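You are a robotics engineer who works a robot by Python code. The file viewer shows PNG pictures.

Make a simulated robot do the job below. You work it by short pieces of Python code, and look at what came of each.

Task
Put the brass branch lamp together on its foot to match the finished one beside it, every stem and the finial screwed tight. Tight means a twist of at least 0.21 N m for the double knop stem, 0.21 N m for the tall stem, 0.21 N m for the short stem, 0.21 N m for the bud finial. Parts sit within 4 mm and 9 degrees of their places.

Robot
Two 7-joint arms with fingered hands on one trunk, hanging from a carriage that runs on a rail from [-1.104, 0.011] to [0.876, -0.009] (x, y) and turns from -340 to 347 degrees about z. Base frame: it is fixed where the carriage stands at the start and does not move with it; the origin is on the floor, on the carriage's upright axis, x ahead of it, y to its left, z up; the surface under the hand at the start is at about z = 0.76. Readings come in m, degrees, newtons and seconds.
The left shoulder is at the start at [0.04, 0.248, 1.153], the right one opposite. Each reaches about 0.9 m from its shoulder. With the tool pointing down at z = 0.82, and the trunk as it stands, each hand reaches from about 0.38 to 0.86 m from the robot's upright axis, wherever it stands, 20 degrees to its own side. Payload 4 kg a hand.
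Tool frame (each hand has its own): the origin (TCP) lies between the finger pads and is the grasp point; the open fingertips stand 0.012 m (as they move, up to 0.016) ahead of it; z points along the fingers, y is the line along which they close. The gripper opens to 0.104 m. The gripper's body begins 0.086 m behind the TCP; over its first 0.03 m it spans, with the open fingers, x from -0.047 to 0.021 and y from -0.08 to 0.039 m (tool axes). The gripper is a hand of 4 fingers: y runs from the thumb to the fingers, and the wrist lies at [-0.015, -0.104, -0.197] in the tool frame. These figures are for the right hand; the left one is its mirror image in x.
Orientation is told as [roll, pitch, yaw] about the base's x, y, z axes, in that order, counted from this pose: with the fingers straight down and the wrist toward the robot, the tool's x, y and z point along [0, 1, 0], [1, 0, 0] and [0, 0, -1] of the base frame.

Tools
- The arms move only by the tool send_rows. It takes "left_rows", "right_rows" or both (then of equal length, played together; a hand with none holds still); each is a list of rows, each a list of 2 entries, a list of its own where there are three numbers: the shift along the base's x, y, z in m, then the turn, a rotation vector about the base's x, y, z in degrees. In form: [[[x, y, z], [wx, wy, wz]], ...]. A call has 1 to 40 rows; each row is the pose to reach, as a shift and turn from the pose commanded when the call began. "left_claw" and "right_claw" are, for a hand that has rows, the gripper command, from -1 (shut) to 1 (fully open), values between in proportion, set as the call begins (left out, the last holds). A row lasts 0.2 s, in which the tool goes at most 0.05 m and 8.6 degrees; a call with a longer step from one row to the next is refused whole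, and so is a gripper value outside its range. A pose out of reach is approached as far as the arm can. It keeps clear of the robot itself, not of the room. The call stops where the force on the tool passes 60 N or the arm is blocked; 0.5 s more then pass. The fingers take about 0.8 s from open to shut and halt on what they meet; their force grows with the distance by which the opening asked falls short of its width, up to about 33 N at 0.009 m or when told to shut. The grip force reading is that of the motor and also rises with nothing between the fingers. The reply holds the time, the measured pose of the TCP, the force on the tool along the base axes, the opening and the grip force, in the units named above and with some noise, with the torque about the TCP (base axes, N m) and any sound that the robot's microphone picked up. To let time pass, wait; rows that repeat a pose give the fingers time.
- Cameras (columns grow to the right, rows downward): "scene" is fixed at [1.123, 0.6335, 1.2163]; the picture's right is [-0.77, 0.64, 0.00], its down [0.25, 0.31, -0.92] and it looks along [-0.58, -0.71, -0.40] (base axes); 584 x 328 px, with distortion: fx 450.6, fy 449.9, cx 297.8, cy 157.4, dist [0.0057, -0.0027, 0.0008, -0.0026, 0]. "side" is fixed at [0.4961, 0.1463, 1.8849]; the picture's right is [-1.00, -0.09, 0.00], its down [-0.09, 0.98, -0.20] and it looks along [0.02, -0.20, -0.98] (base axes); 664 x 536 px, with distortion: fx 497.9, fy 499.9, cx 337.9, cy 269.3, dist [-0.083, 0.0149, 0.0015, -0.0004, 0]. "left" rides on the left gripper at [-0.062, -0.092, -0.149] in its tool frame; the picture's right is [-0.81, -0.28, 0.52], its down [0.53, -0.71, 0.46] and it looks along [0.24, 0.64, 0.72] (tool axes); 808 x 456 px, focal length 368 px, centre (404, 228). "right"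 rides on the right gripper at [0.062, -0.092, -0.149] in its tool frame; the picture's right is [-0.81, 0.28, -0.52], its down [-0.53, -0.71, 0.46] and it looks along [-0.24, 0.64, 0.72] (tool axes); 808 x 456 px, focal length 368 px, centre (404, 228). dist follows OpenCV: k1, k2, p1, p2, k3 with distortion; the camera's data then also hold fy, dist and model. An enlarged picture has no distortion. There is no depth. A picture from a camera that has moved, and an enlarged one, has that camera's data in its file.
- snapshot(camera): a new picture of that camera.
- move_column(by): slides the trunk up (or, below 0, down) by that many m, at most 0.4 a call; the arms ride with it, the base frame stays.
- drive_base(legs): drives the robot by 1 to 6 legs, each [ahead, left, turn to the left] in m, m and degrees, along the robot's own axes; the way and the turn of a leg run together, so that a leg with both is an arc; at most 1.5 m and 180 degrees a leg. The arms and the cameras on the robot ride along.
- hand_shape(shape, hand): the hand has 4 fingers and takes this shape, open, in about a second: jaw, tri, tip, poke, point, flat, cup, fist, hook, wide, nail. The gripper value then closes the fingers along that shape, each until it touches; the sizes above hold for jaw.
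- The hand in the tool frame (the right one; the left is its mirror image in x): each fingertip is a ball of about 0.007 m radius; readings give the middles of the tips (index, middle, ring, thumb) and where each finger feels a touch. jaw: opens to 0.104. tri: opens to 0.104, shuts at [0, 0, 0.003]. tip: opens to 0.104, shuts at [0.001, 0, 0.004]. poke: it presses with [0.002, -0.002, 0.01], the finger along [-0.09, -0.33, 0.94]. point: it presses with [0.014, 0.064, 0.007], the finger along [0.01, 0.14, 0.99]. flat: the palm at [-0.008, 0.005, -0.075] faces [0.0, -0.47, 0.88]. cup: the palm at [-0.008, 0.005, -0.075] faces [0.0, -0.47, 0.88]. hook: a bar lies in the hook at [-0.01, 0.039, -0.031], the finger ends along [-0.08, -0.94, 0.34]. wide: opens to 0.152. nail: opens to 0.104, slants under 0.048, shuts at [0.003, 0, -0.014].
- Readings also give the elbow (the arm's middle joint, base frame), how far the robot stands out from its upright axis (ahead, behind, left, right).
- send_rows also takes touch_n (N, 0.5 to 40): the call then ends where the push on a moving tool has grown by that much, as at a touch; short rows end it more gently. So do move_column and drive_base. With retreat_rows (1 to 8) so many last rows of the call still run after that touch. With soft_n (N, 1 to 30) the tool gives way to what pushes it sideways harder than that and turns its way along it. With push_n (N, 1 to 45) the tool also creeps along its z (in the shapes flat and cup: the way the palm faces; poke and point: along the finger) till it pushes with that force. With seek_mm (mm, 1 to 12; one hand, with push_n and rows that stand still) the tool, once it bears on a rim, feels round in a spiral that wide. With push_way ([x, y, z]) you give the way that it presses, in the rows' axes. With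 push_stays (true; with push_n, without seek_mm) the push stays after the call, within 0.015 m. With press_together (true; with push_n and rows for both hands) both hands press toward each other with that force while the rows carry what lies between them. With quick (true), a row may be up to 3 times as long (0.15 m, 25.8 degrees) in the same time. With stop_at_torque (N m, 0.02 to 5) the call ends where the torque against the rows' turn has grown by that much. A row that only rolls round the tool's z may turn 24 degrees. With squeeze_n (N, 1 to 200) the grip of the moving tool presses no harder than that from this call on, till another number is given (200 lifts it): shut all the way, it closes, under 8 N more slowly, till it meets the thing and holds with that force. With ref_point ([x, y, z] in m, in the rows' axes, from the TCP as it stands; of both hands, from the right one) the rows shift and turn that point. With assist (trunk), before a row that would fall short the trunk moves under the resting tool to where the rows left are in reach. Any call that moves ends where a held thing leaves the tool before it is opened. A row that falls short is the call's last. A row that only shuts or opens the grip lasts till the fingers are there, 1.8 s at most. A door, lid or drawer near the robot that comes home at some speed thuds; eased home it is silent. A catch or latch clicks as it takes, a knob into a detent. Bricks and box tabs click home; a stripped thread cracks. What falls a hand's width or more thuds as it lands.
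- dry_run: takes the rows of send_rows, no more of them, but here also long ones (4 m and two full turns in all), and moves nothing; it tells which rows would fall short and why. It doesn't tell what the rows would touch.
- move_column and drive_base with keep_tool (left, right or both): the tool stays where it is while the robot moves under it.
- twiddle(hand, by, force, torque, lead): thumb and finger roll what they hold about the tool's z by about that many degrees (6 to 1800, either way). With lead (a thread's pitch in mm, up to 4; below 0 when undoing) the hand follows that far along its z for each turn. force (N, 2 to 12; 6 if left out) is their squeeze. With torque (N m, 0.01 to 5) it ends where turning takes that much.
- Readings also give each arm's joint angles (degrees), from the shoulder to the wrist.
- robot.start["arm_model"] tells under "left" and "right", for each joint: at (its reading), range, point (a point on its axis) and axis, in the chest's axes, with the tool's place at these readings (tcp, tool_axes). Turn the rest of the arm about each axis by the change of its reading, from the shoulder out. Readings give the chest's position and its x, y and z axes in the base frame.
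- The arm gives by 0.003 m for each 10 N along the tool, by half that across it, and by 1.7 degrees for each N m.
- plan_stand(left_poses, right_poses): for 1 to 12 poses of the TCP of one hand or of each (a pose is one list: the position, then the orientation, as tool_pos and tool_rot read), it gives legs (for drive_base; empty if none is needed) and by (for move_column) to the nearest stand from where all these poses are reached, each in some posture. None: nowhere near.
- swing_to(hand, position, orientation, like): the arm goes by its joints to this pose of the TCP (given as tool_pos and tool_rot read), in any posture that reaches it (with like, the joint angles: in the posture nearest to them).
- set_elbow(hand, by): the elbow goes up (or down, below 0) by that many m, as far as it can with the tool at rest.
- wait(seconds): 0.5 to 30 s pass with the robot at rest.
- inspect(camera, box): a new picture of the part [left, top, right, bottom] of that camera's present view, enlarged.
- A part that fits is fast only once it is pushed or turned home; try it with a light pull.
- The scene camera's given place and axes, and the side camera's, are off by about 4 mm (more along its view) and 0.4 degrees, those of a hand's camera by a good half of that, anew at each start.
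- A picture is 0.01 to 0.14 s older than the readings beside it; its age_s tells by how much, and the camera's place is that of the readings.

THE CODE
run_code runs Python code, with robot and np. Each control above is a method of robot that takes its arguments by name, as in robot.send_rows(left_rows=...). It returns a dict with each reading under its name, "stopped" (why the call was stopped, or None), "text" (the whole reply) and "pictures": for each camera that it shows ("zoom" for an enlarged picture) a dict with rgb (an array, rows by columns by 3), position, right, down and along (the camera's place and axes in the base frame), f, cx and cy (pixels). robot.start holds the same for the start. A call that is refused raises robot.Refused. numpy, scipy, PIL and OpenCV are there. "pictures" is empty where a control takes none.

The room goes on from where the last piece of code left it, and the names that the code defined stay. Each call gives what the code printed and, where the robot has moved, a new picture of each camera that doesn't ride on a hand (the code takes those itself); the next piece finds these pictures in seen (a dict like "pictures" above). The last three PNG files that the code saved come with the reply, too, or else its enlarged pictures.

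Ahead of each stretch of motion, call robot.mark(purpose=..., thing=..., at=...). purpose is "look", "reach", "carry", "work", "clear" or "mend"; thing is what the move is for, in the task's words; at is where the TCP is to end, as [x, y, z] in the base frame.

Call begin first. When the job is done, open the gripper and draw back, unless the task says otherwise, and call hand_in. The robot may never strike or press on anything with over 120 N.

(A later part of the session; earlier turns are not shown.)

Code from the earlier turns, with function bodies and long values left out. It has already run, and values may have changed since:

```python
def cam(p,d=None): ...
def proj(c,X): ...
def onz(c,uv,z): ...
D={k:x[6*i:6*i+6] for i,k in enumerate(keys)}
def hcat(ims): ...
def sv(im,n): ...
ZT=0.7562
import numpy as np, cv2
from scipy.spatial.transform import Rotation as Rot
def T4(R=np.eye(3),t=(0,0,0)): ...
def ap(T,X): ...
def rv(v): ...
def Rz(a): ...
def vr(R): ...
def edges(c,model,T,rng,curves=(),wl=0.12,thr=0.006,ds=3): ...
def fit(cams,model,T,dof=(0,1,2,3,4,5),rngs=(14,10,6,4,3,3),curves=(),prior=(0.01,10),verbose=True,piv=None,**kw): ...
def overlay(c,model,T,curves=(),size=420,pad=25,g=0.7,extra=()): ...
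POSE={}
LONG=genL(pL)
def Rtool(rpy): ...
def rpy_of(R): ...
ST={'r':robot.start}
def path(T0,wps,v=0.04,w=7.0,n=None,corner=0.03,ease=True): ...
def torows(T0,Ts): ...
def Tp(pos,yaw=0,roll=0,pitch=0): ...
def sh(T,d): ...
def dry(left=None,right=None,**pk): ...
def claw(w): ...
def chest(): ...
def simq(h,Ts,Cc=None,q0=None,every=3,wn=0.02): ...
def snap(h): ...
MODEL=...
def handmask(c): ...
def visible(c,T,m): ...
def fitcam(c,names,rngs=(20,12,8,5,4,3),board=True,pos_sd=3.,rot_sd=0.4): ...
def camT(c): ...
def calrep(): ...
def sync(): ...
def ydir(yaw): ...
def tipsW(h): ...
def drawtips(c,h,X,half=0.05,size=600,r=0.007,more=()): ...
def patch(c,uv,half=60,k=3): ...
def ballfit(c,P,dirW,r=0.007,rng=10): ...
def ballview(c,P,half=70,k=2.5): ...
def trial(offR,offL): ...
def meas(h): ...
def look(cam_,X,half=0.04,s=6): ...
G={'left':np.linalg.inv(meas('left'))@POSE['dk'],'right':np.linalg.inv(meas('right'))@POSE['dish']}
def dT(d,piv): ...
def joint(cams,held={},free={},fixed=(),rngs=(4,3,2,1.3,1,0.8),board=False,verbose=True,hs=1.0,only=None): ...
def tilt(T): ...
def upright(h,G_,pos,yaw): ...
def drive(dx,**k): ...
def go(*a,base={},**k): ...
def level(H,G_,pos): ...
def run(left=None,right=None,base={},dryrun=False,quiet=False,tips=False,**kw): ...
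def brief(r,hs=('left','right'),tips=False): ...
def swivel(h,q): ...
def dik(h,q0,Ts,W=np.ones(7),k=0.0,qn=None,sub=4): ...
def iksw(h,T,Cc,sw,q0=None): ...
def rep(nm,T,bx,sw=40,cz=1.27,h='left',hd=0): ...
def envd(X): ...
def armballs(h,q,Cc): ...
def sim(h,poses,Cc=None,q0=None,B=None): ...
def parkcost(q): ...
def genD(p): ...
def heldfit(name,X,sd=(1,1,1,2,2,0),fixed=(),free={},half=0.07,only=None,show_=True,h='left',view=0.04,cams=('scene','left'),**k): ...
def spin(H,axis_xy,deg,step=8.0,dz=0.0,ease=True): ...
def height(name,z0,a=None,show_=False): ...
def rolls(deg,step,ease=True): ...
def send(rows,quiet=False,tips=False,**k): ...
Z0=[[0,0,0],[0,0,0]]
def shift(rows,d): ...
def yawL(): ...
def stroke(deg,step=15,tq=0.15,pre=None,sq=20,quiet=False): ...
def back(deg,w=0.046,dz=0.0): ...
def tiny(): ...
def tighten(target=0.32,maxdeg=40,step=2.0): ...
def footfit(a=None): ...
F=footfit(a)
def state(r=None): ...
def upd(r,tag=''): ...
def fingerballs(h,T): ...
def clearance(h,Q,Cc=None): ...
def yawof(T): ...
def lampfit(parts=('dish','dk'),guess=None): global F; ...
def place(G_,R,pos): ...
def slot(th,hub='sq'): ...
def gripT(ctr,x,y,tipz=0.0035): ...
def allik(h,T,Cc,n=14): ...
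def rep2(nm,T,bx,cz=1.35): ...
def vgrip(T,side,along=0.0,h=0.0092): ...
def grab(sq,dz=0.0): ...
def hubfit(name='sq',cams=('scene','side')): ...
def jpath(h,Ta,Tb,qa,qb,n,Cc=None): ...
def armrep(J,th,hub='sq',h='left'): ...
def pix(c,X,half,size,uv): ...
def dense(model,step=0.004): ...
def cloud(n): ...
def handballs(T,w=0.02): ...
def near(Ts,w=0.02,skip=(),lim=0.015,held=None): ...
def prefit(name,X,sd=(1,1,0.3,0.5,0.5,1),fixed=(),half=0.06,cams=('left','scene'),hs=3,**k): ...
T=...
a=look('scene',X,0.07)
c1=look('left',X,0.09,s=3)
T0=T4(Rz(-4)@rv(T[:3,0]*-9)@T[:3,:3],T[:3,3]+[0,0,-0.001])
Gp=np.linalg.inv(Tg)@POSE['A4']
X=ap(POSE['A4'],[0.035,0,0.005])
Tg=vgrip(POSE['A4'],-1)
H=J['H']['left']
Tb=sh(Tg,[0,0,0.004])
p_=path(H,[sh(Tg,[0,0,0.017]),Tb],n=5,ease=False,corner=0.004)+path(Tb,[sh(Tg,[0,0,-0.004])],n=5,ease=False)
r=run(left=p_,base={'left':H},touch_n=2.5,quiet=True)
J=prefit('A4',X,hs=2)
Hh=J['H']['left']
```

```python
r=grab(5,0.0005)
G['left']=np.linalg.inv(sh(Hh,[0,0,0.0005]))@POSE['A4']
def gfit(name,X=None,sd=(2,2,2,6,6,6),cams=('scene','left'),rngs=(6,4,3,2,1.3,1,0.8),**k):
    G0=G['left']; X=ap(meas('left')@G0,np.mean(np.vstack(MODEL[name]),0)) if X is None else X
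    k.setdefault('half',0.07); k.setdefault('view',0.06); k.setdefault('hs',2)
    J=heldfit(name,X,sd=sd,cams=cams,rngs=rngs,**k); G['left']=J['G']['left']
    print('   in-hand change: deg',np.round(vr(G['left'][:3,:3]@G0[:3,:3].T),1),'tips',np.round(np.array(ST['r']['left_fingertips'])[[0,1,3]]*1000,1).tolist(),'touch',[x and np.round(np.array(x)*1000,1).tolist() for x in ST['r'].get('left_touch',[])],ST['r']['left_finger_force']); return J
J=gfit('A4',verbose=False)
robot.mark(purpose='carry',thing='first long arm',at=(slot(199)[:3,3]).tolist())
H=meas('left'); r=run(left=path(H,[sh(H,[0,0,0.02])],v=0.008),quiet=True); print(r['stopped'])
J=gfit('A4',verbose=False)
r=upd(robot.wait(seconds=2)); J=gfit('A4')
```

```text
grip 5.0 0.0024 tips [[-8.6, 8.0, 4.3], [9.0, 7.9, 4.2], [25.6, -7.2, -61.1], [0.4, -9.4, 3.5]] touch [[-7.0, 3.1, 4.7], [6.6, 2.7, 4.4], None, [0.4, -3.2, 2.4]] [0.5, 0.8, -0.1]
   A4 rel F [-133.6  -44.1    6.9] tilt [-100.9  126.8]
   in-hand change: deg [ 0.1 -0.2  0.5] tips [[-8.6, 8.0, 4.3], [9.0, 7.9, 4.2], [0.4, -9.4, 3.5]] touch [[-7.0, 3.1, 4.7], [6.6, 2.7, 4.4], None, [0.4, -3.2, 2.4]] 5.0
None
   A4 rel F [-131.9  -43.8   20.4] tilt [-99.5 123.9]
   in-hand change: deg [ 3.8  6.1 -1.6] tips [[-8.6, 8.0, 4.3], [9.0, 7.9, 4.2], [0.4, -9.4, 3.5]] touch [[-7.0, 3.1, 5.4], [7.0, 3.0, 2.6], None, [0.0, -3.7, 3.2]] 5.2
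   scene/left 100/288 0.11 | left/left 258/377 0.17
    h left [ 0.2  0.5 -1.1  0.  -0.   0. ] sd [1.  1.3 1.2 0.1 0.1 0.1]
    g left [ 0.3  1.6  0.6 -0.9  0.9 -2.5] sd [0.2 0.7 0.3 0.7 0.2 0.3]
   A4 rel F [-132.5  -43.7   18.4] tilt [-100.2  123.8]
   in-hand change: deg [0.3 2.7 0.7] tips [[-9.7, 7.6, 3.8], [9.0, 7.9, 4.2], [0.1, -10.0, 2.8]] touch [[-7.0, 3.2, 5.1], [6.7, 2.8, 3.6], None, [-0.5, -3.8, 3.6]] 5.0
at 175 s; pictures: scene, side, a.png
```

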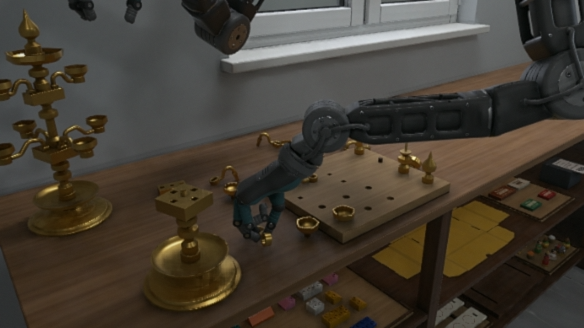

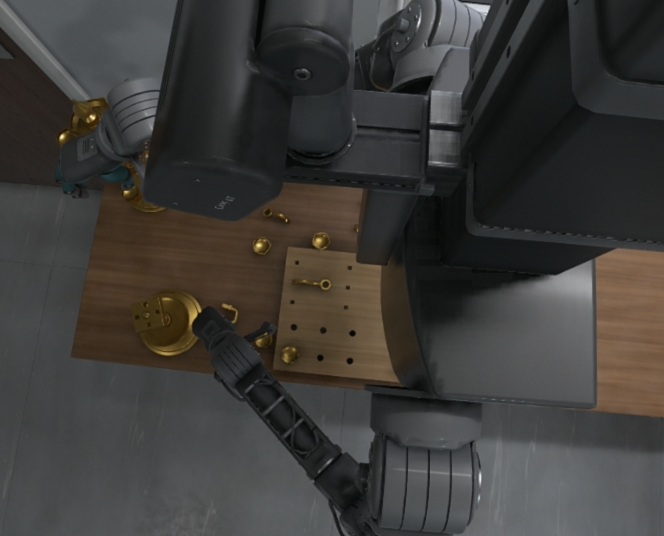

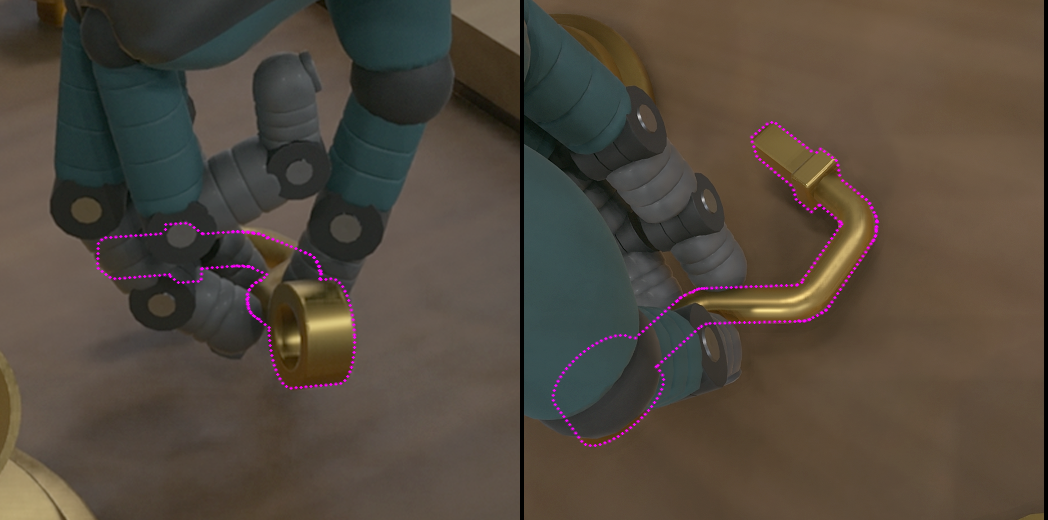

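```python
H=J['H']['left']; S=slot(199)
Gx=T4(rv([0,3,0]))@G['left']; Gx[:3,3]=G['left'][:3,3]+(rv([0,3,0])-np.eye(3))@(G['left'][:3,3]-[0,0,0.0035])
Tpre=place(Gx,S[:3,:3],S[:3,3]+[0,0,0.036]+0.004*S[:3,0])
T2=sh(Tpre,0.03*S[:3,0]+[0,0,0.004])
qa=np.array(ST['r']['left_joint angles']); qb=iksw('left',T2,chest(),35,[-6,31,-31,101,75,-22,100])[0]; print(qa,qb)
mid=jpath('left',H,T2,qa,qb,5)[:-1]
for i,T in enumerate(mid): T[2,3]+=[0.015,0.022,0.022,0.015][i]
p_=path(H,mid+[T2,Tpre],v=0.04,w=8.4); Q=sim('left',p_); print(np.round(Q[::4])); near(p_,0.004,skip=['A4'],held=('A4',Gx),lim=0.02)
rows=torows(H,p_); print(len(p_),max(np.degrees((Rot.from_matrix(b[:3,:3]@a_[:3,:3].T)).magnitude()) for a_,b in zip(p_[:-1],p_[1:])))
ok=run(left=p_,base={'left':H},dryrun=True); tiny()
```

```text
[ -2.8  26.6 -39.9 104.3  12.6 -47.7   8.7] [-12.2964  34.6255 -36.4246 115.2306   9.3589 -18.1728 168.9955]
  sim left [-23. -16.   2. 111.  47. -50.  86.] e 0.000 sw -24 min j2 -16 elb [0.31 0.16 1.05] {}
[[ -3.  26. -39. 104.  14. -47.  10.]
 [-11.  22. -28. 109.  17. -46.  25.]
 [-17.  16. -19. 113.  23. -46.  38.]
 [-22.   7. -11. 115.  30. -45.  51.]
 [-25.  -2.  -6. 115.  37. -46.  63.]
 [-28. -11.  -2. 115.  44. -48.  77.]
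 [-23. -16.   2. 111.  47. -50.  86.]]
  near {'sq': (np.float64(18.7), 'held', 24)}
25 7.079755644770482
25 rows: every row is in reach
at 175 s; pictures: scene, side, t.png
```

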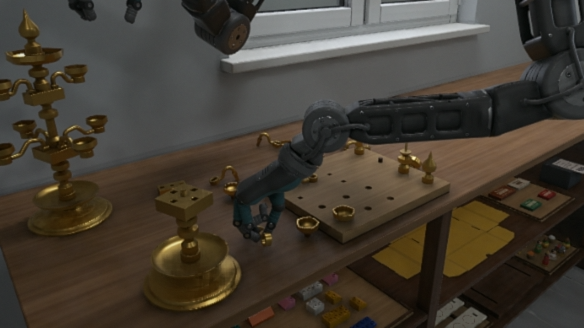

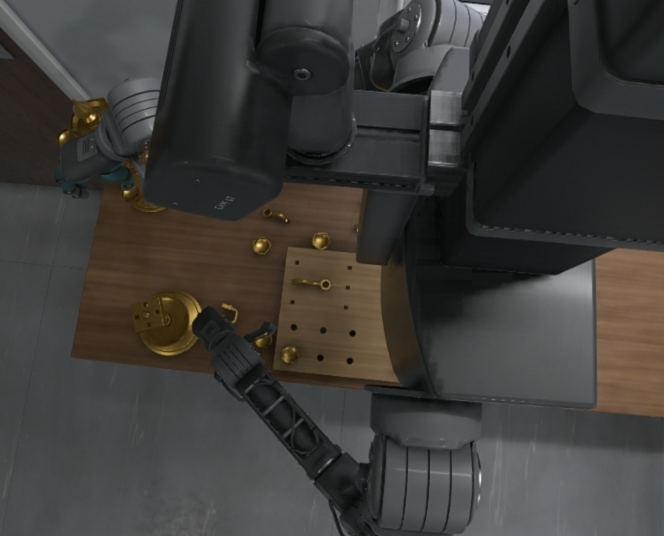

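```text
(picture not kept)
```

```python
p_=path(H,mid+[T2,Tpre],v=0.04,w=8.4,n=15); p_+=[p_[-1]]
r=run(left=p_,base={'left':H},quick=True,tips=True)
X=ap(Tpre@Gx,[0.025,0,-0.01]); G['left']=Gx
if r.get('left_touch'):
    J=gfit('A4',X,sd=(3,3,3,10,10,10),free={'sq':(0.3,0.3,0.2,0.3,0.3,0.5)},half=0.075,view=0.07,cams=('scene','left','side'),rngs=(10,7,5,3,2,1.3,1,0.8)); S=armrep(J,199)
```

```text
left rows 16 err mm [ -56.    16.2 -117.3] deg [ 90.8 -55.5 -74.8]
t=175.9 STOP: stopped in row 5 (left hand): the held thing left the tool; the commanded pose is now the measured one {'left joints allow a turn': [210.0, -50.0], 'stands out': [0.592, 0.094, 0.437, 0.38], 'chest position': [0.364, -0.0037, 1.353], 'stops so far': 2}
  left tool_pos=[0.7632,0.0723,0.8358] tool_rot=[-18.1,-1.8,-14.4] force=[-0.3,-0.2,-1.1] torque=[-0.04,-0.01,-0.03] width=0.0002 finger_force=5.1 shape=tri fingertips=[[-0.0085,0.0046,0.0031],[0.0095,0.0048,0.0028],[0.0246,-0.0067,-0.0559],[0.0004,-0.0049,0.0013]] joint angles=[-9.9,23.1,-28.9,110.0,17.5,-47.3,23.6] elbow=[0.3751,0.359,1.0491]
at 176 s; pictures: scene, side
```

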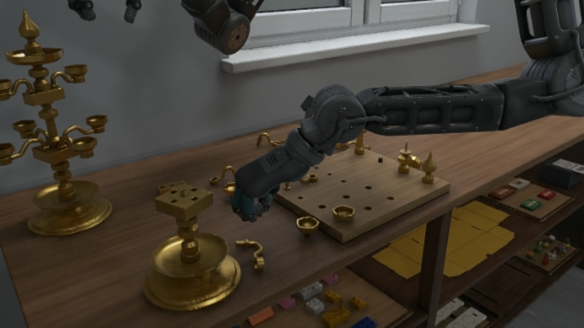

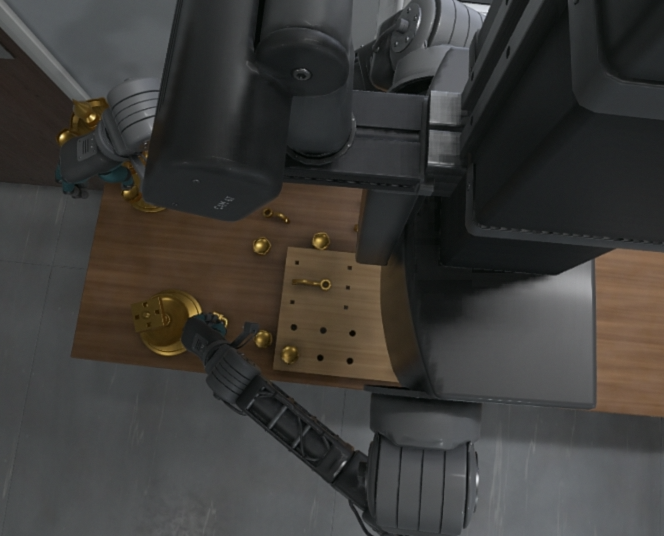

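```python
Xd=onz(cam(seen['scene'],D['S']),(252,254),ZT+0.008); a=look('scene',Xd,0.075); c1=look('left',Xd,0.09,s=3)
best=None
for dy in (-20,-10,0,10):
    T0=POSE['A4'].copy(); c0=ap(T0,[0.04,0,0.008]); T0=T4(Rz(dy)@T0[:3,:3],Rz(dy)@(T0[:3,3]-c0)+[Xd[0],Xd[1],c0[2]])
    T1=fit([a],LONG,T0,dof=(0,1,5),rngs=(40,30,20,12,8,4),prior=(0.02,20),verbose=False); X_,uv,N,w=edges(a,LONG,T1,4)
    sc=np.sum(w*(np.abs(np.sum((proj(a,ap(T1,X_))-uv)*N,1))<1.5)); print(dy,sc,len(w))
    if best is None or sc>best[0]: best=(sc,T1)
POSE['A4']=best[1]
J=joint({'scene':a,'left':c1},free={'A4':(2,2,1,2,2,4)},hs=2,rngs=(6,4,3,2,1.3,1)); POSE['A4']=J['P']['A4']; print(POSE['A4'][:3].T)
sv(hcat([overlay(J['C'][k],LONG,POSE['A4']) for k in ('scene','left')]),'a.png')
def rgrip(T,side=-1,h=0.0155):
    y=T[:3,2]*side; c=ap(T,[0.070,0,0.0073]); return Tp([c[0],c[1],ZT+h],np.degrees(np.arctan2(y[1],y[0])))
Tg=rgrip(POSE['A4']); print(Tg[:3,3],rpy_of(Tg[:3,:3])); near([Tg,sh(Tg,[0,0,0.03])],0.026,lim=0.03); print(footfit()-F)
```

```text
-20 289.0 310
-10 289.0 310
0 289.0 310
10 109.20384 316
   scene/A4 334/334 0.15 | left/A4 347/388 0.22
    h left [-0.5  1.2 -0.6 -0.   0.   0.1] sd [0.6 0.8 0.8 0.1 0.1 0.1]
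    p A4 [ 0.  -0.   0.2 -0.5  0.3  0. ] sd [0.5 0.8 0.6 0.2 0.3 0.1]
[[ 0.3415  0.937   0.0737]
 [ 0.1978  0.005  -0.9802]
 [-0.9188  0.3493 -0.1836]
 [ 0.7757  0.0556  0.7633]]
[0.7929 0.1238 0.7717] [  0.       0.     -20.8139]
  near {'A4': (np.float64(6.0), 'thumb', 0), 'dish': (np.float64(-7.2), 'index', 0), 'foot': (np.float64(4.3), 'index', 0), 'sq': (np.float64(25.0), 'index', 1)}
[0.0001 0.0004 0.    ]
at 176 s; pictures: a.png
```

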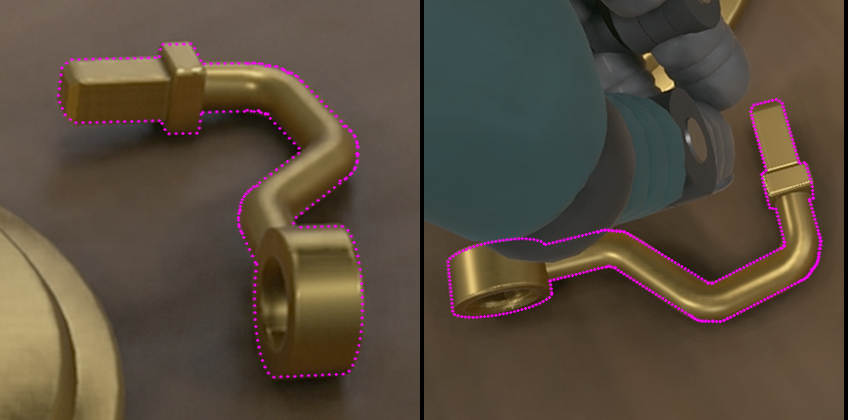

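```python
import inspect as _i
def handballs(T,w=0.02):
    y=w/2+0.007; B=[]
    def seg(pts,rs,nm):
        for (a,b),(r0,r1) in zip(zip(pts[:-1],pts[1:]),zip(rs[:-1],rs[1:])):
            for t in np.linspace(0,1,4): B.append((np.array(a)*(1-t)+np.array(b)*t,r0*(1-t)+r1*t,nm))
    for x,nm in ((-0.0087,'index'),(0.0087,'middle')): seg([(x,y,0.004),(x,y+0.015,-0.005),(x*1.2,0.8*y+0.035,-0.029),(x*1.2,0.035,-0.075)],[0.0078,0.0085,0.0095,0.010],nm)
    seg([(0,-y,0.003),(0,-y-0.009,-0.014),(0,-0.6*y-0.026,-0.05),(0,-0.042,-0.085)],[0.0078,0.009,0.012,0.017],'thumb')
    seg([(0.025,-0.006,-0.056),(0.025,-0.003,-0.037),(0.027,0.024,-0.028),(0.028,0.027,-0.075)],[0.008,0.009,0.0095,0.01],'ring')
    for p,r_,n in (([0.015,-0.07,-0.15],0.045,'cuff'),([0.012,-0.025,-0.115],0.037,'palm'),([0.028,0.012,-0.09],0.02,'palm'),([-0.004,0.012,-0.09],0.02,'palm'),([-0.062,-0.095,-0.153],0.022,'cam'),([0.015,-0.104,-0.197],0.058,'wrist')): B.append((np.array(p),r_,n))
    return ap(T,np.array([b[0] for b in B])),np.array([b[1] for b in B]),[b[2] for b in B]
c=ap(POSE['A4'],[0.070,0,0.0073]); R=Rtool([0,-12,-18]); print(R[:,2])
Tt=T4(R,np.array([c[0],c[1],ZT+0.0226+0.007])-R@[0,0.001,0.003]); near([Tt],-0.003,lim=0.02)
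H=J['H']['left']; p_=path(H,[sh(Tt,[-0.004,0,0.03]),sh(Tt,[0,0,0.008])],v=0.025,corner=0.015); near(p_,-0.003,lim=0.01)
robot.mark(purpose='mend',thing='dropped long arm',at=(Tt[:3,3]+[-0.04,0,0]).tolist())
r=run(left=p_,base={'left':H},quiet=True)
J=prefit('A4',ap(POSE['A4'],[0.045,0,0.005])); H=J['H']['left']; c=ap(POSE['A4'],[0.070,0,0.0073]); Tt=T4(R,np.array([c[0],c[1],ZT+0.0226+0.007])-R@[0,0.001,0.003])
r=run(left=path(H,[sh(Tt,[0,0,0.003]),sh(Tt,[0,0,-0.006])],n=6,ease=False,corner=0.001),base={'left':H},touch_n=2.5,tips=True)
```

```text
[ 0.1977 -0.0642 -0.9781]
  near {'A4': (np.float64(-0.5), 'thumb', 0), 'dish': (np.float64(12.7), 'index', 0)}
  near {'A4': (np.float64(7.2), 'thumb', 6)}
   left/A4 362/377 0.22 | scene/A4 130/334 0.12
    h left [ 1.2  0.8 -0.6 -0.   0.   0.1] sd [0.4 0.4 0.6 0.1 0.1 0.1]
    p A4 [ 0.   0.3 -0.   0.1 -0.1 -0.1] sd [0.3 0.4 0.3 0.2 0.4 0.2]
   left rows 6 err mm [ 1.1 -1.1  8. ] deg [-0.   0.3  0.1]
t=179.5 STOP: stopped in row 6 (left hand): the force on the tool changed by as much as was asked; the commanded pose now lies on the row's line, as far along as th {'left joints allow a turn': [270.0, -30.0], 'stands out': [0.591, 0.094, 0.428, 0.38], 'chest position': [0.3634, -0.0039, 1.3529], 'stops so far': 2}
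  left tool_pos=[0.7917,0.123,0.7943] tool_rot=[-0.1,-11.7,-17.9] force=[0.0,-0.2,1.3] torque=[0.0,0.06,0.04] width=0.0001 finger_force=5.2 shape=tri fingertips=[[-0.0096,0.0049,0.0041],[0.0098,0.0038,0.0047],[0.0254,-0.005,-0.0641],[0.0002,-0.0039,0.0017]] joint angles=[-12.6,21.3,-27.8,102.9,-3.9,-34.8,21.8] elbow=[0.3618,0.3496,1.0458]
at 180 s; pictures: scene, side, a.png
```

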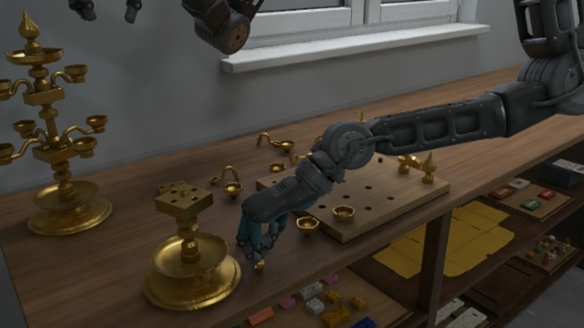

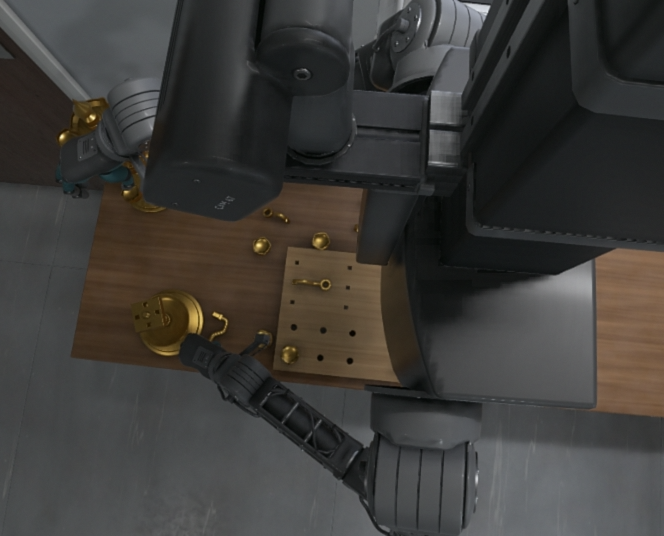

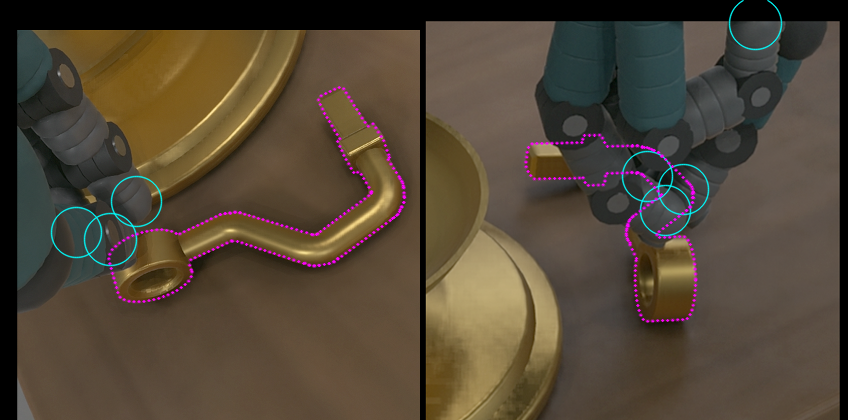

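```python
H=meas('left'); pv=ap(POSE['A4'],[0.008,0,0.008])
p_=[sh(T,[0,0,-0.0005]) for T in spin(H,pv,32,step=4)]
r=run(left=p_,quiet=True); print(r['left_force'],r['stopped'])
H=meas('left'); T0=POSE['A4']; p3=np.array([pv[0],pv[1],0]); POSE['A4']=T4(Rz(31),p3-Rz(31)@p3)@T0
Tg=rgrip(POSE['A4'])
r=run(left=path(H,[sh(H,[0,0,0.008]),sh(Tg,[0,0,0.032])],n=4),quiet=True)
Xd=ap(POSE['A4'],[0.04,0,0.008]); a=look('scene',Xd,0.075); c1=look('left',Xd,0.09,s=3)
def refind(name,a,T0,dys=(-20,-10,0,10,20),piv=(0.04,0,0.008)):
    best=None
    for dy in dys:
        c0=ap(T0,piv); T1=T4(Rz(dy)@T0[:3,:3],Rz(dy)@(T0[:3,3]-c0)+c0)
        T1=fit([a],MODEL[name],T1,dof=(0,1,5),rngs=(40,30,20,12,8,4),prior=(0.02,20),verbose=False); X_,uv,N,w=edges(a,MODEL[name],T1,4)
        sc=np.sum(w*(np.abs(np.sum((proj(a,ap(T1,X_))-uv)*N,1))<1.5))
        if best is None or sc>best[0]: best=(sc,T1)
    print('  refind',best[0],len(w)); return best[1]
POSE['A4']=refind('A4',c1,POSE['A4'])
J=joint({'scene':a,'left':c1},free={'A4':(2,2,1,2,2,4)},hs=2,rngs=(6,4,3,2,1.3,1)); POSE['A4']=J['P']['A4']; print(POSE['A4'][:3].T)
sv(hcat([overlay(J['C'][k],LONG,POSE['A4']) for k in ('scene','left')]),'a.png')
Tg=rgrip(POSE['A4']); print(Tg[:3,3],rpy_of(Tg[:3,:3])); near([Tg,sh(Tg,[0,0,0.02])],0.024,lim=0.03)
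```

```text
[-0.2, 0.5, 0.3] None
  refind 119.05082 566
   scene/A4 238/332 0.32 | left/A4 140/384 0.32
    h left [ 3.7 -2.  -0.9 -0.  -0.   0. ] sd [0.8 0.9 1.5 0.1 0.1 0.1]
    p A4 [ 5.6 -1.4 -0.4 -1.7 -3.3  2. ] sd [0.5 0.8 0.6 0.3 0.4 0.3]
[[ 0.2783  0.9583  0.0651]
 [ 0.255  -0.0084 -0.9669]
 [-0.926   0.2857 -0.2467]
 [ 0.7743  0.0563  0.7628]]
[0.787  0.1255 0.7717] [  0.       0.     -17.1467]
  near {'A4': (np.float64(4.3), 'thumb', 0), 'dish': (np.float64(-5.0), 'index', 0), 'foot': (np.float64(6.5), 'index', 0), 'sq': (np.float64(29.1), 'index', 1)}
at 183 s; pictures: scene, side, a.png
```

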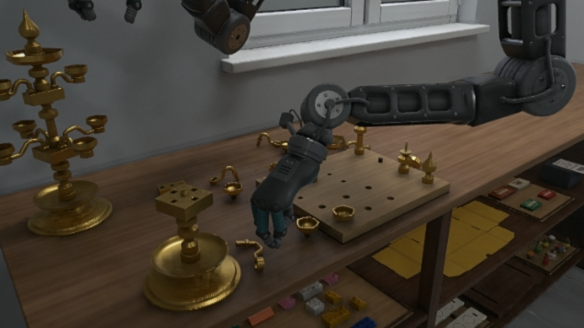

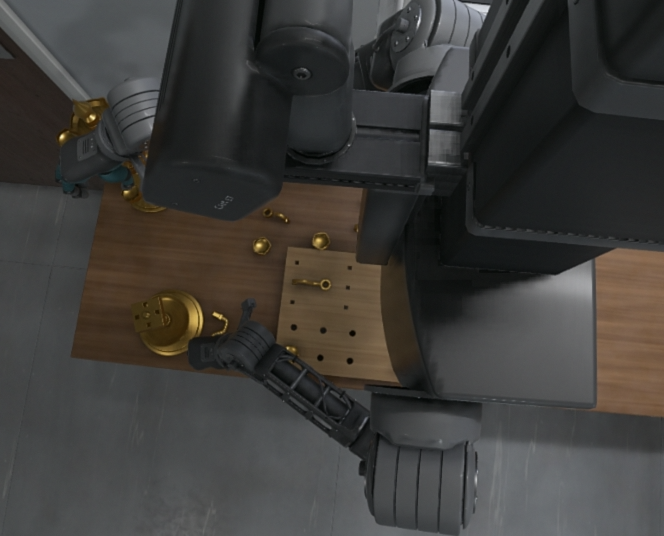

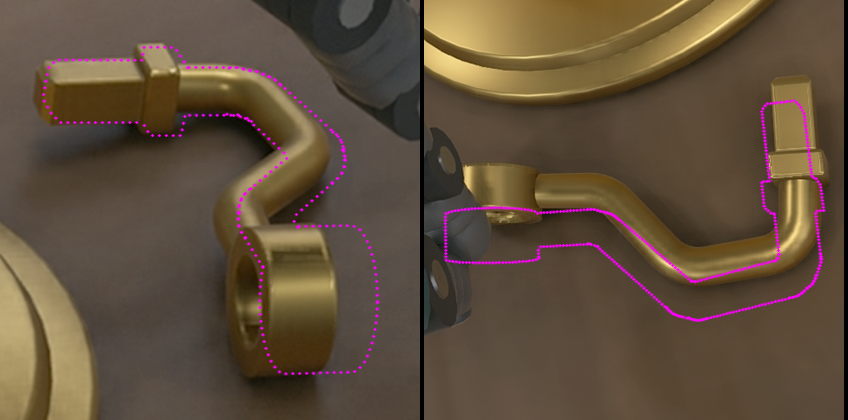

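```python
POSE['A4']=T0.copy()
J=joint({'scene':a,'left':c1},free={'A4':(1,1,0.5,1,1,2)},hs=2,rngs=(6,4,3,2,1.3,1)); POSE['A4']=J['P']['A4']
def tubegrip(T,uw,ang,h=0.0125):
    n=np.array([np.sin(np.radians(ang)),0,np.cos(np.radians(ang))]); y=-T[:3,:3]@n; c=ap(T,np.array([uw[0],0,uw[1]])/1000); return Tp([c[0],c[1],ZT+h],np.degrees(np.arctan2(y[1],y[0])))
Tg=tubegrip(POSE['A4'],(40,10.5),34); print(Tg[:3,3],rpy_of(Tg[:3,:3])); near([Tg,sh(Tg,[0,0,0.02])],0.02,lim=0.02)
H=J['H']['left']; p_=path(H,[sh(Tg,[0,0,0.03]),sh(Tg,[0,0,0.02])],v=0.03,corner=0.01); near(p_,0.02,lim=0.008)
r=run(left=p_,base={'left':H},left_claw=claw(0.021),quiet=True)
def down(name,Tg,X,extra=0.004,touch=2.5,fitted=True):
    J=prefit(name,X,verbose=False); H=J['H']['left']; Tg=Tg() if callable(Tg) else Tg; z=Tg[:3,2]
    Tb=sh(Tg,-0.004*z); d0=(Tg[:3,3]-H[:3,3])@z
    p_=path(H,[sh(Tg,-0.7*d0*z),Tb],n=max(3,int(d0/0.005)),ease=False,corner=0.004)+path(Tb,[sh(Tg,extra*z)],n=max(2,int((extra+0.004)/0.0018)),ease=False)
    r=run(left=p_,base={'left':H},touch_n=touch,quiet=True)
    J=prefit(name,X,hs=2,verbose=False); Hh=J['H']['left']
    print('  down:',bool(r['stopped']),r.get('left_touch'),'err',np.round((Hh[:3,3]-Tg[:3,3])*1000,1),'tips in part',np.round(ap(np.linalg.inv(POSE[name])@Hh,np.array(r['left_fingertips'])[[0,1,3]])*1000,1).tolist()); return Hh
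Hh=down('A4',lambda:tubegrip(POSE['A4'],(40,10.5),34),ap(POSE['A4'],[0.035,0,0.005]),extra=0.0)
```

```text
scene/A4 334/334 0.15 | left/A4 359/385 0.21
    h left [-0.1  0.4 -0.5 -0.   0.   0. ] sd [0.4 0.5 0.8 0.1 0.1 0.1]
    p A4 [-0.1 -0.3  0.1 -0.   0.1  0.2] sd [0.3 0.5 0.4 0.2 0.3 0.1]
[0.7797 0.0969 0.7687] [  0.      0.    -54.895]
  near {'A4': (np.float64(3.4), 'index', 0), 'dish': (np.float64(5.9), 'ring', 0), 'foot': (np.float64(6.1), 'middle', 0)}
  near {}
  down: False None err [ 0.2 -0.6  1.3] tips in part [[21.8, -0.9, 0.4], [35.6, 1.7, -8.6], [50.5, -4.4, 24.2]]
at 188 s; pictures: scene, side, a.png
```

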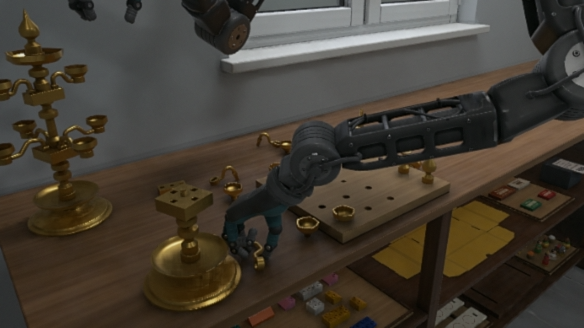

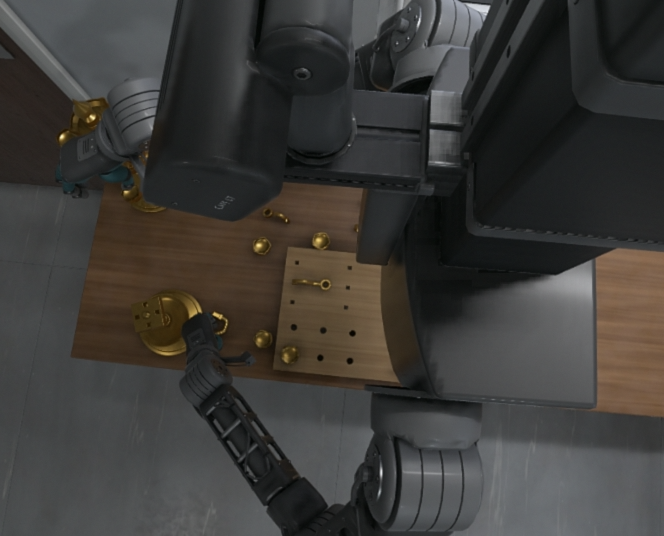

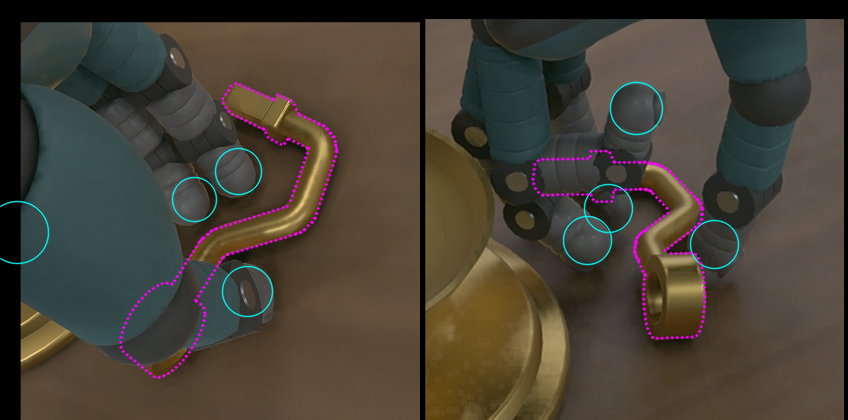

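```python
r=grab(4,-0.0008); G['left']=np.linalg.inv(sh(Hh,[0,0,-0.0008]))@POSE['A4']
H=meas('left'); Te=T4(Rz(10)@H[:3,:3],H[:3,3]+[-0.032,-0.062,0])
r=run(left=path(H,[Te],v=0.014),quiet=True); print(r['stopped'],r.get('left_touch'))
POSE['A4']=meas('left')@G['left']
r=send([Z0],quiet=True,left_claw=claw(0.025))
Xd=ap(POSE['A4'],[0.04,0,0.008]); a=look('scene',Xd,0.075); c1=look('left',Xd,0.09,s=3)
J=joint({'scene':a,'left':c1},free={'A4':(3,3,1,2,2,6)},hs=2,rngs=(9,6,4,3,2,1.3,1)); POSE['A4']=J['P']['A4']; print(POSE['A4'][:3].T)
sv(hcat([overlay(J['C'][k],LONG,POSE['A4']) for k in ('scene','left')]),'a.png')
Tg=rgrip(POSE['A4']); print(Tg[:3,3],rpy_of(Tg[:3,:3])); near([Tg,sh(Tg,[0,0,0.02])],0.025,lim=0.03)
```

```text
grip 4.2 0.002 tips [[-8.7, 7.5, 5.0], [10.0, 8.9, 3.3], [25.6, -6.8, -58.6], [0.2, -10.1, 2.6]] touch [[-7.6, 2.9, 6.0], [7.7, 4.1, 3.3], None, [0.6, -5.2, 4.3]] [-0.3, 0.1, 0.7]
None [[-0.0073, 0.0016, 0.005], [0.0069, 0.0035, 0.0034], None, [-0.0002, -0.0053, 0.0036]]
   scene/A4 208/324 0.27 | left/A4 282/385 0.21
    h left [ 2.1  1.5 -0.2  0.  -0.  -0. ] sd [0.8 0.9 0.9 0.1 0.1 0.1]
    p A4 [ 0.3  1.5 -1.2  1.  -1.8 -2.4] sd [0.6 0.9 0.7 0.3 0.6 0.2]
[[ 0.2137  0.9721  0.0963]
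 [ 0.234   0.0448 -0.9712]
 [-0.9485  0.2301 -0.2179]
 [ 0.7503 -0.0061  0.7626]]
[0.7584 0.0637 0.7717] [  0.       0.     -13.6364]
  near {'A4': (np.float64(5.5), 'thumb', 0), 'dish': (np.float64(11.7), 'middle', 0), 'foot': (np.float64(16.8), 'middle', 0)}
at 192 s; pictures: scene, side, a.png
```

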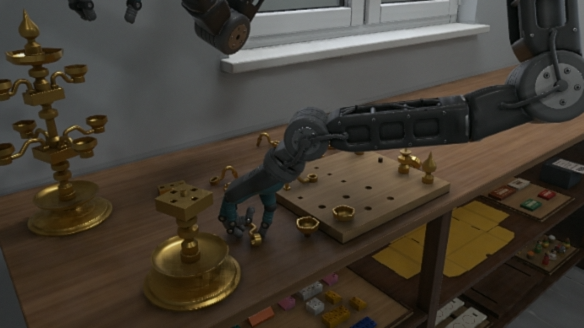

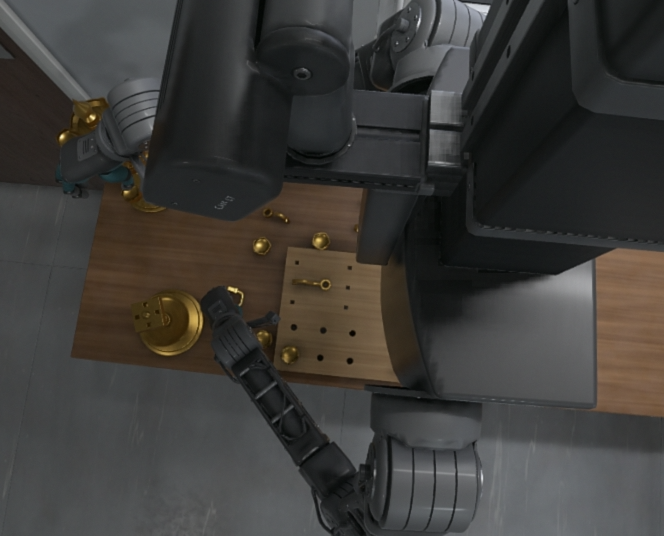

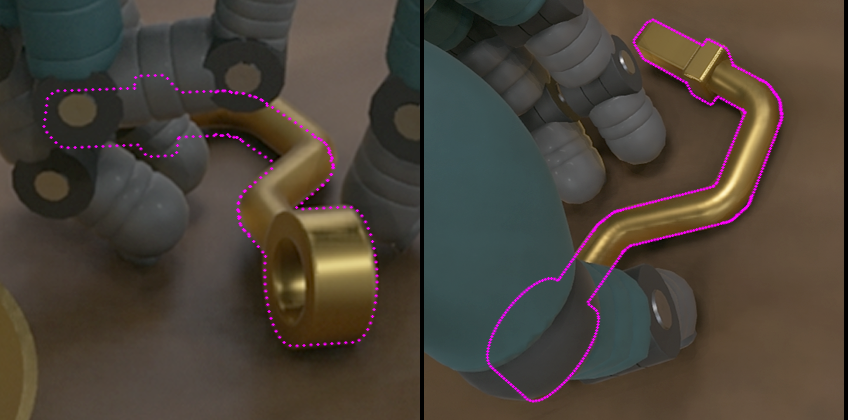

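```python
import inspect as _i
names=[n for n,v in globals().items() if callable(v) and getattr(v,'__module__',None) in (None,'__main__','builtins') or (callable(v) and hasattr(v,'__code__'))]
import dis
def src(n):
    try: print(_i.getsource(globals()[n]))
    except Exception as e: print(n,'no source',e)
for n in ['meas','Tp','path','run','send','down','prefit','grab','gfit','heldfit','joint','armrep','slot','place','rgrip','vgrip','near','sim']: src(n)
```

```text
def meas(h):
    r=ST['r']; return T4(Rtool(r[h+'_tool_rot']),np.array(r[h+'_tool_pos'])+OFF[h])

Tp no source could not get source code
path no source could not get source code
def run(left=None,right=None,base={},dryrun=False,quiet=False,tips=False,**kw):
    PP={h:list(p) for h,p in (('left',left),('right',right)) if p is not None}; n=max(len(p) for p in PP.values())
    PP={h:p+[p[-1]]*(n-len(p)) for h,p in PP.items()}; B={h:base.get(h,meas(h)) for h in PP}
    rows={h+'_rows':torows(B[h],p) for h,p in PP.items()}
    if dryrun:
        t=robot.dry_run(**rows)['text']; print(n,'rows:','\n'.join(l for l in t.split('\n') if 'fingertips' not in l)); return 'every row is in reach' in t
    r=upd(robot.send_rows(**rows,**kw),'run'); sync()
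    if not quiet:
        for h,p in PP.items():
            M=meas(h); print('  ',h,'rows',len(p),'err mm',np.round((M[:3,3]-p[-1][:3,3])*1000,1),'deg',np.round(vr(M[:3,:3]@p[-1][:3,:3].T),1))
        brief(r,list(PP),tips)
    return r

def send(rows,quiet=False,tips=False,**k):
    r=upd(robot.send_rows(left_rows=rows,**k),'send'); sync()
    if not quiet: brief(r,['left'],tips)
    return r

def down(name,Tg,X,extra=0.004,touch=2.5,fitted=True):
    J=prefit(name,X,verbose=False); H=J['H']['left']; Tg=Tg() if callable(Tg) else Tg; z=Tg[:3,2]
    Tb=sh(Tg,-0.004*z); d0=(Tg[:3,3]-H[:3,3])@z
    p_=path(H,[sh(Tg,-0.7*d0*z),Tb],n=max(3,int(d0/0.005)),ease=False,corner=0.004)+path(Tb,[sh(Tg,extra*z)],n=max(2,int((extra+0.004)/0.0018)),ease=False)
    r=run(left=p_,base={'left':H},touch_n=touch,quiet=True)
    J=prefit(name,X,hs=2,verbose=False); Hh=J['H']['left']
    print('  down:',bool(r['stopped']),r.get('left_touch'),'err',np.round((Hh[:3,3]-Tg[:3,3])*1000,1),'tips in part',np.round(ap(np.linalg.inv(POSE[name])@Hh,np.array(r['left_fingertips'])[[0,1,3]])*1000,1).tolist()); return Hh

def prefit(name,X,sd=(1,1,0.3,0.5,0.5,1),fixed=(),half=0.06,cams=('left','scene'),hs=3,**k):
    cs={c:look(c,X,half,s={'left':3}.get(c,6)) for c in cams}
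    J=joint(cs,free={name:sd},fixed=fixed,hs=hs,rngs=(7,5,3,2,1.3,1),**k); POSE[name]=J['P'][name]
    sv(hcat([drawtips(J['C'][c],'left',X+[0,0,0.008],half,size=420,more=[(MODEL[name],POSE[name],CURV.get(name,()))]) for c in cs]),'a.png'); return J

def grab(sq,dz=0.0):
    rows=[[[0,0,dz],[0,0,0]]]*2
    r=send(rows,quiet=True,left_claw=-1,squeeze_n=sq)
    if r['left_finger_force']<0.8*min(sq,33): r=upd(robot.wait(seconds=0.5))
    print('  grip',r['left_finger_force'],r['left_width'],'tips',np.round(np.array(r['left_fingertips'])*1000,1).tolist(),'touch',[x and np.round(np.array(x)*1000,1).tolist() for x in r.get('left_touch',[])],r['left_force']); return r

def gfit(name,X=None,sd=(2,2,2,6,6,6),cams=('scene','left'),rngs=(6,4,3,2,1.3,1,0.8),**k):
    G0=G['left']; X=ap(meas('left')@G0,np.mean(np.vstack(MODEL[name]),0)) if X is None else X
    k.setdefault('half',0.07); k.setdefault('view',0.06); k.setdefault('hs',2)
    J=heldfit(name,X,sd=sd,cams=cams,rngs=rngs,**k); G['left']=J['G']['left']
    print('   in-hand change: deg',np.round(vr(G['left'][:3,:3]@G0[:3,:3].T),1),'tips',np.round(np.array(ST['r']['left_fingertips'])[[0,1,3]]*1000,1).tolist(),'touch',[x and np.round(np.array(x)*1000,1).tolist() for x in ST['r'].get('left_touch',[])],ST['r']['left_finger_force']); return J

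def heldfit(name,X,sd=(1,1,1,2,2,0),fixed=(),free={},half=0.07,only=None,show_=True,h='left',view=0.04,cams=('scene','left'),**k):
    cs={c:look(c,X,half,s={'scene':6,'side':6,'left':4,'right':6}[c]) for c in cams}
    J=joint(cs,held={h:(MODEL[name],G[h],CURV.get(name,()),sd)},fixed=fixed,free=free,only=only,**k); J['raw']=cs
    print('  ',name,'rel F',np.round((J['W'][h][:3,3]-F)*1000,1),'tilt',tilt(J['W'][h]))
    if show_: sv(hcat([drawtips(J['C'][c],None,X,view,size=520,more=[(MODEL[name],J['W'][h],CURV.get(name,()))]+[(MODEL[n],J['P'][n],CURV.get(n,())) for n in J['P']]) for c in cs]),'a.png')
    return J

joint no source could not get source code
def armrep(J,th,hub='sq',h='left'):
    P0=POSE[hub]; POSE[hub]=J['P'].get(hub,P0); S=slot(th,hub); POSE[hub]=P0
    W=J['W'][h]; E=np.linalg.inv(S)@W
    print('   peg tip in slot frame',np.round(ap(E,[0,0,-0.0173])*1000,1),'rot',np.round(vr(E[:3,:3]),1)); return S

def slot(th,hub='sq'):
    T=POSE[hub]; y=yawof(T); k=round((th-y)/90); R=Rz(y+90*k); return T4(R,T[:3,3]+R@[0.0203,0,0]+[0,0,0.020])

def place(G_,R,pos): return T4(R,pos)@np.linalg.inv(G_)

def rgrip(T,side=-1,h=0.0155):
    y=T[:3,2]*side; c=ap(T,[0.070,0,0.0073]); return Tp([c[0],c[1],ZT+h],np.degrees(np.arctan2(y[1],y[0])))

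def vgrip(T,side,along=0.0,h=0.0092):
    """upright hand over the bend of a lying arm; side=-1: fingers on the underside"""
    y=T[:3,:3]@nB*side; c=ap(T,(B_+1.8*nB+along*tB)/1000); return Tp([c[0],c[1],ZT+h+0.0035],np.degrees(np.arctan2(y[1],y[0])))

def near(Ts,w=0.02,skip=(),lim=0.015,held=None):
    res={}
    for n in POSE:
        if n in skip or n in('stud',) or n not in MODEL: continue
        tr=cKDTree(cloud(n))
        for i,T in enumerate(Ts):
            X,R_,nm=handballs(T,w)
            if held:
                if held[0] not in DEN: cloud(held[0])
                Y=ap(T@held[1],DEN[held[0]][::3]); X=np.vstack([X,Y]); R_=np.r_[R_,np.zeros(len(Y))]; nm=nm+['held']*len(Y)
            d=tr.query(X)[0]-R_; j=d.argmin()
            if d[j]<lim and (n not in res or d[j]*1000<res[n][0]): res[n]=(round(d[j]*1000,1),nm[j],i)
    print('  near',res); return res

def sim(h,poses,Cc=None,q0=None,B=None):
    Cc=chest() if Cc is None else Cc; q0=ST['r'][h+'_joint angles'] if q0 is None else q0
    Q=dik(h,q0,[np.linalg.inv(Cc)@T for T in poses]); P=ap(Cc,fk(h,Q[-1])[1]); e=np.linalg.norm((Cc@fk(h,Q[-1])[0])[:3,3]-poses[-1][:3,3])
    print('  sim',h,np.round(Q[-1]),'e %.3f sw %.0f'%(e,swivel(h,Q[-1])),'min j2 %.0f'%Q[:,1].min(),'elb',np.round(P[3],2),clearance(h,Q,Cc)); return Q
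at 192 s; pictures: none, as the robot has not moved
```

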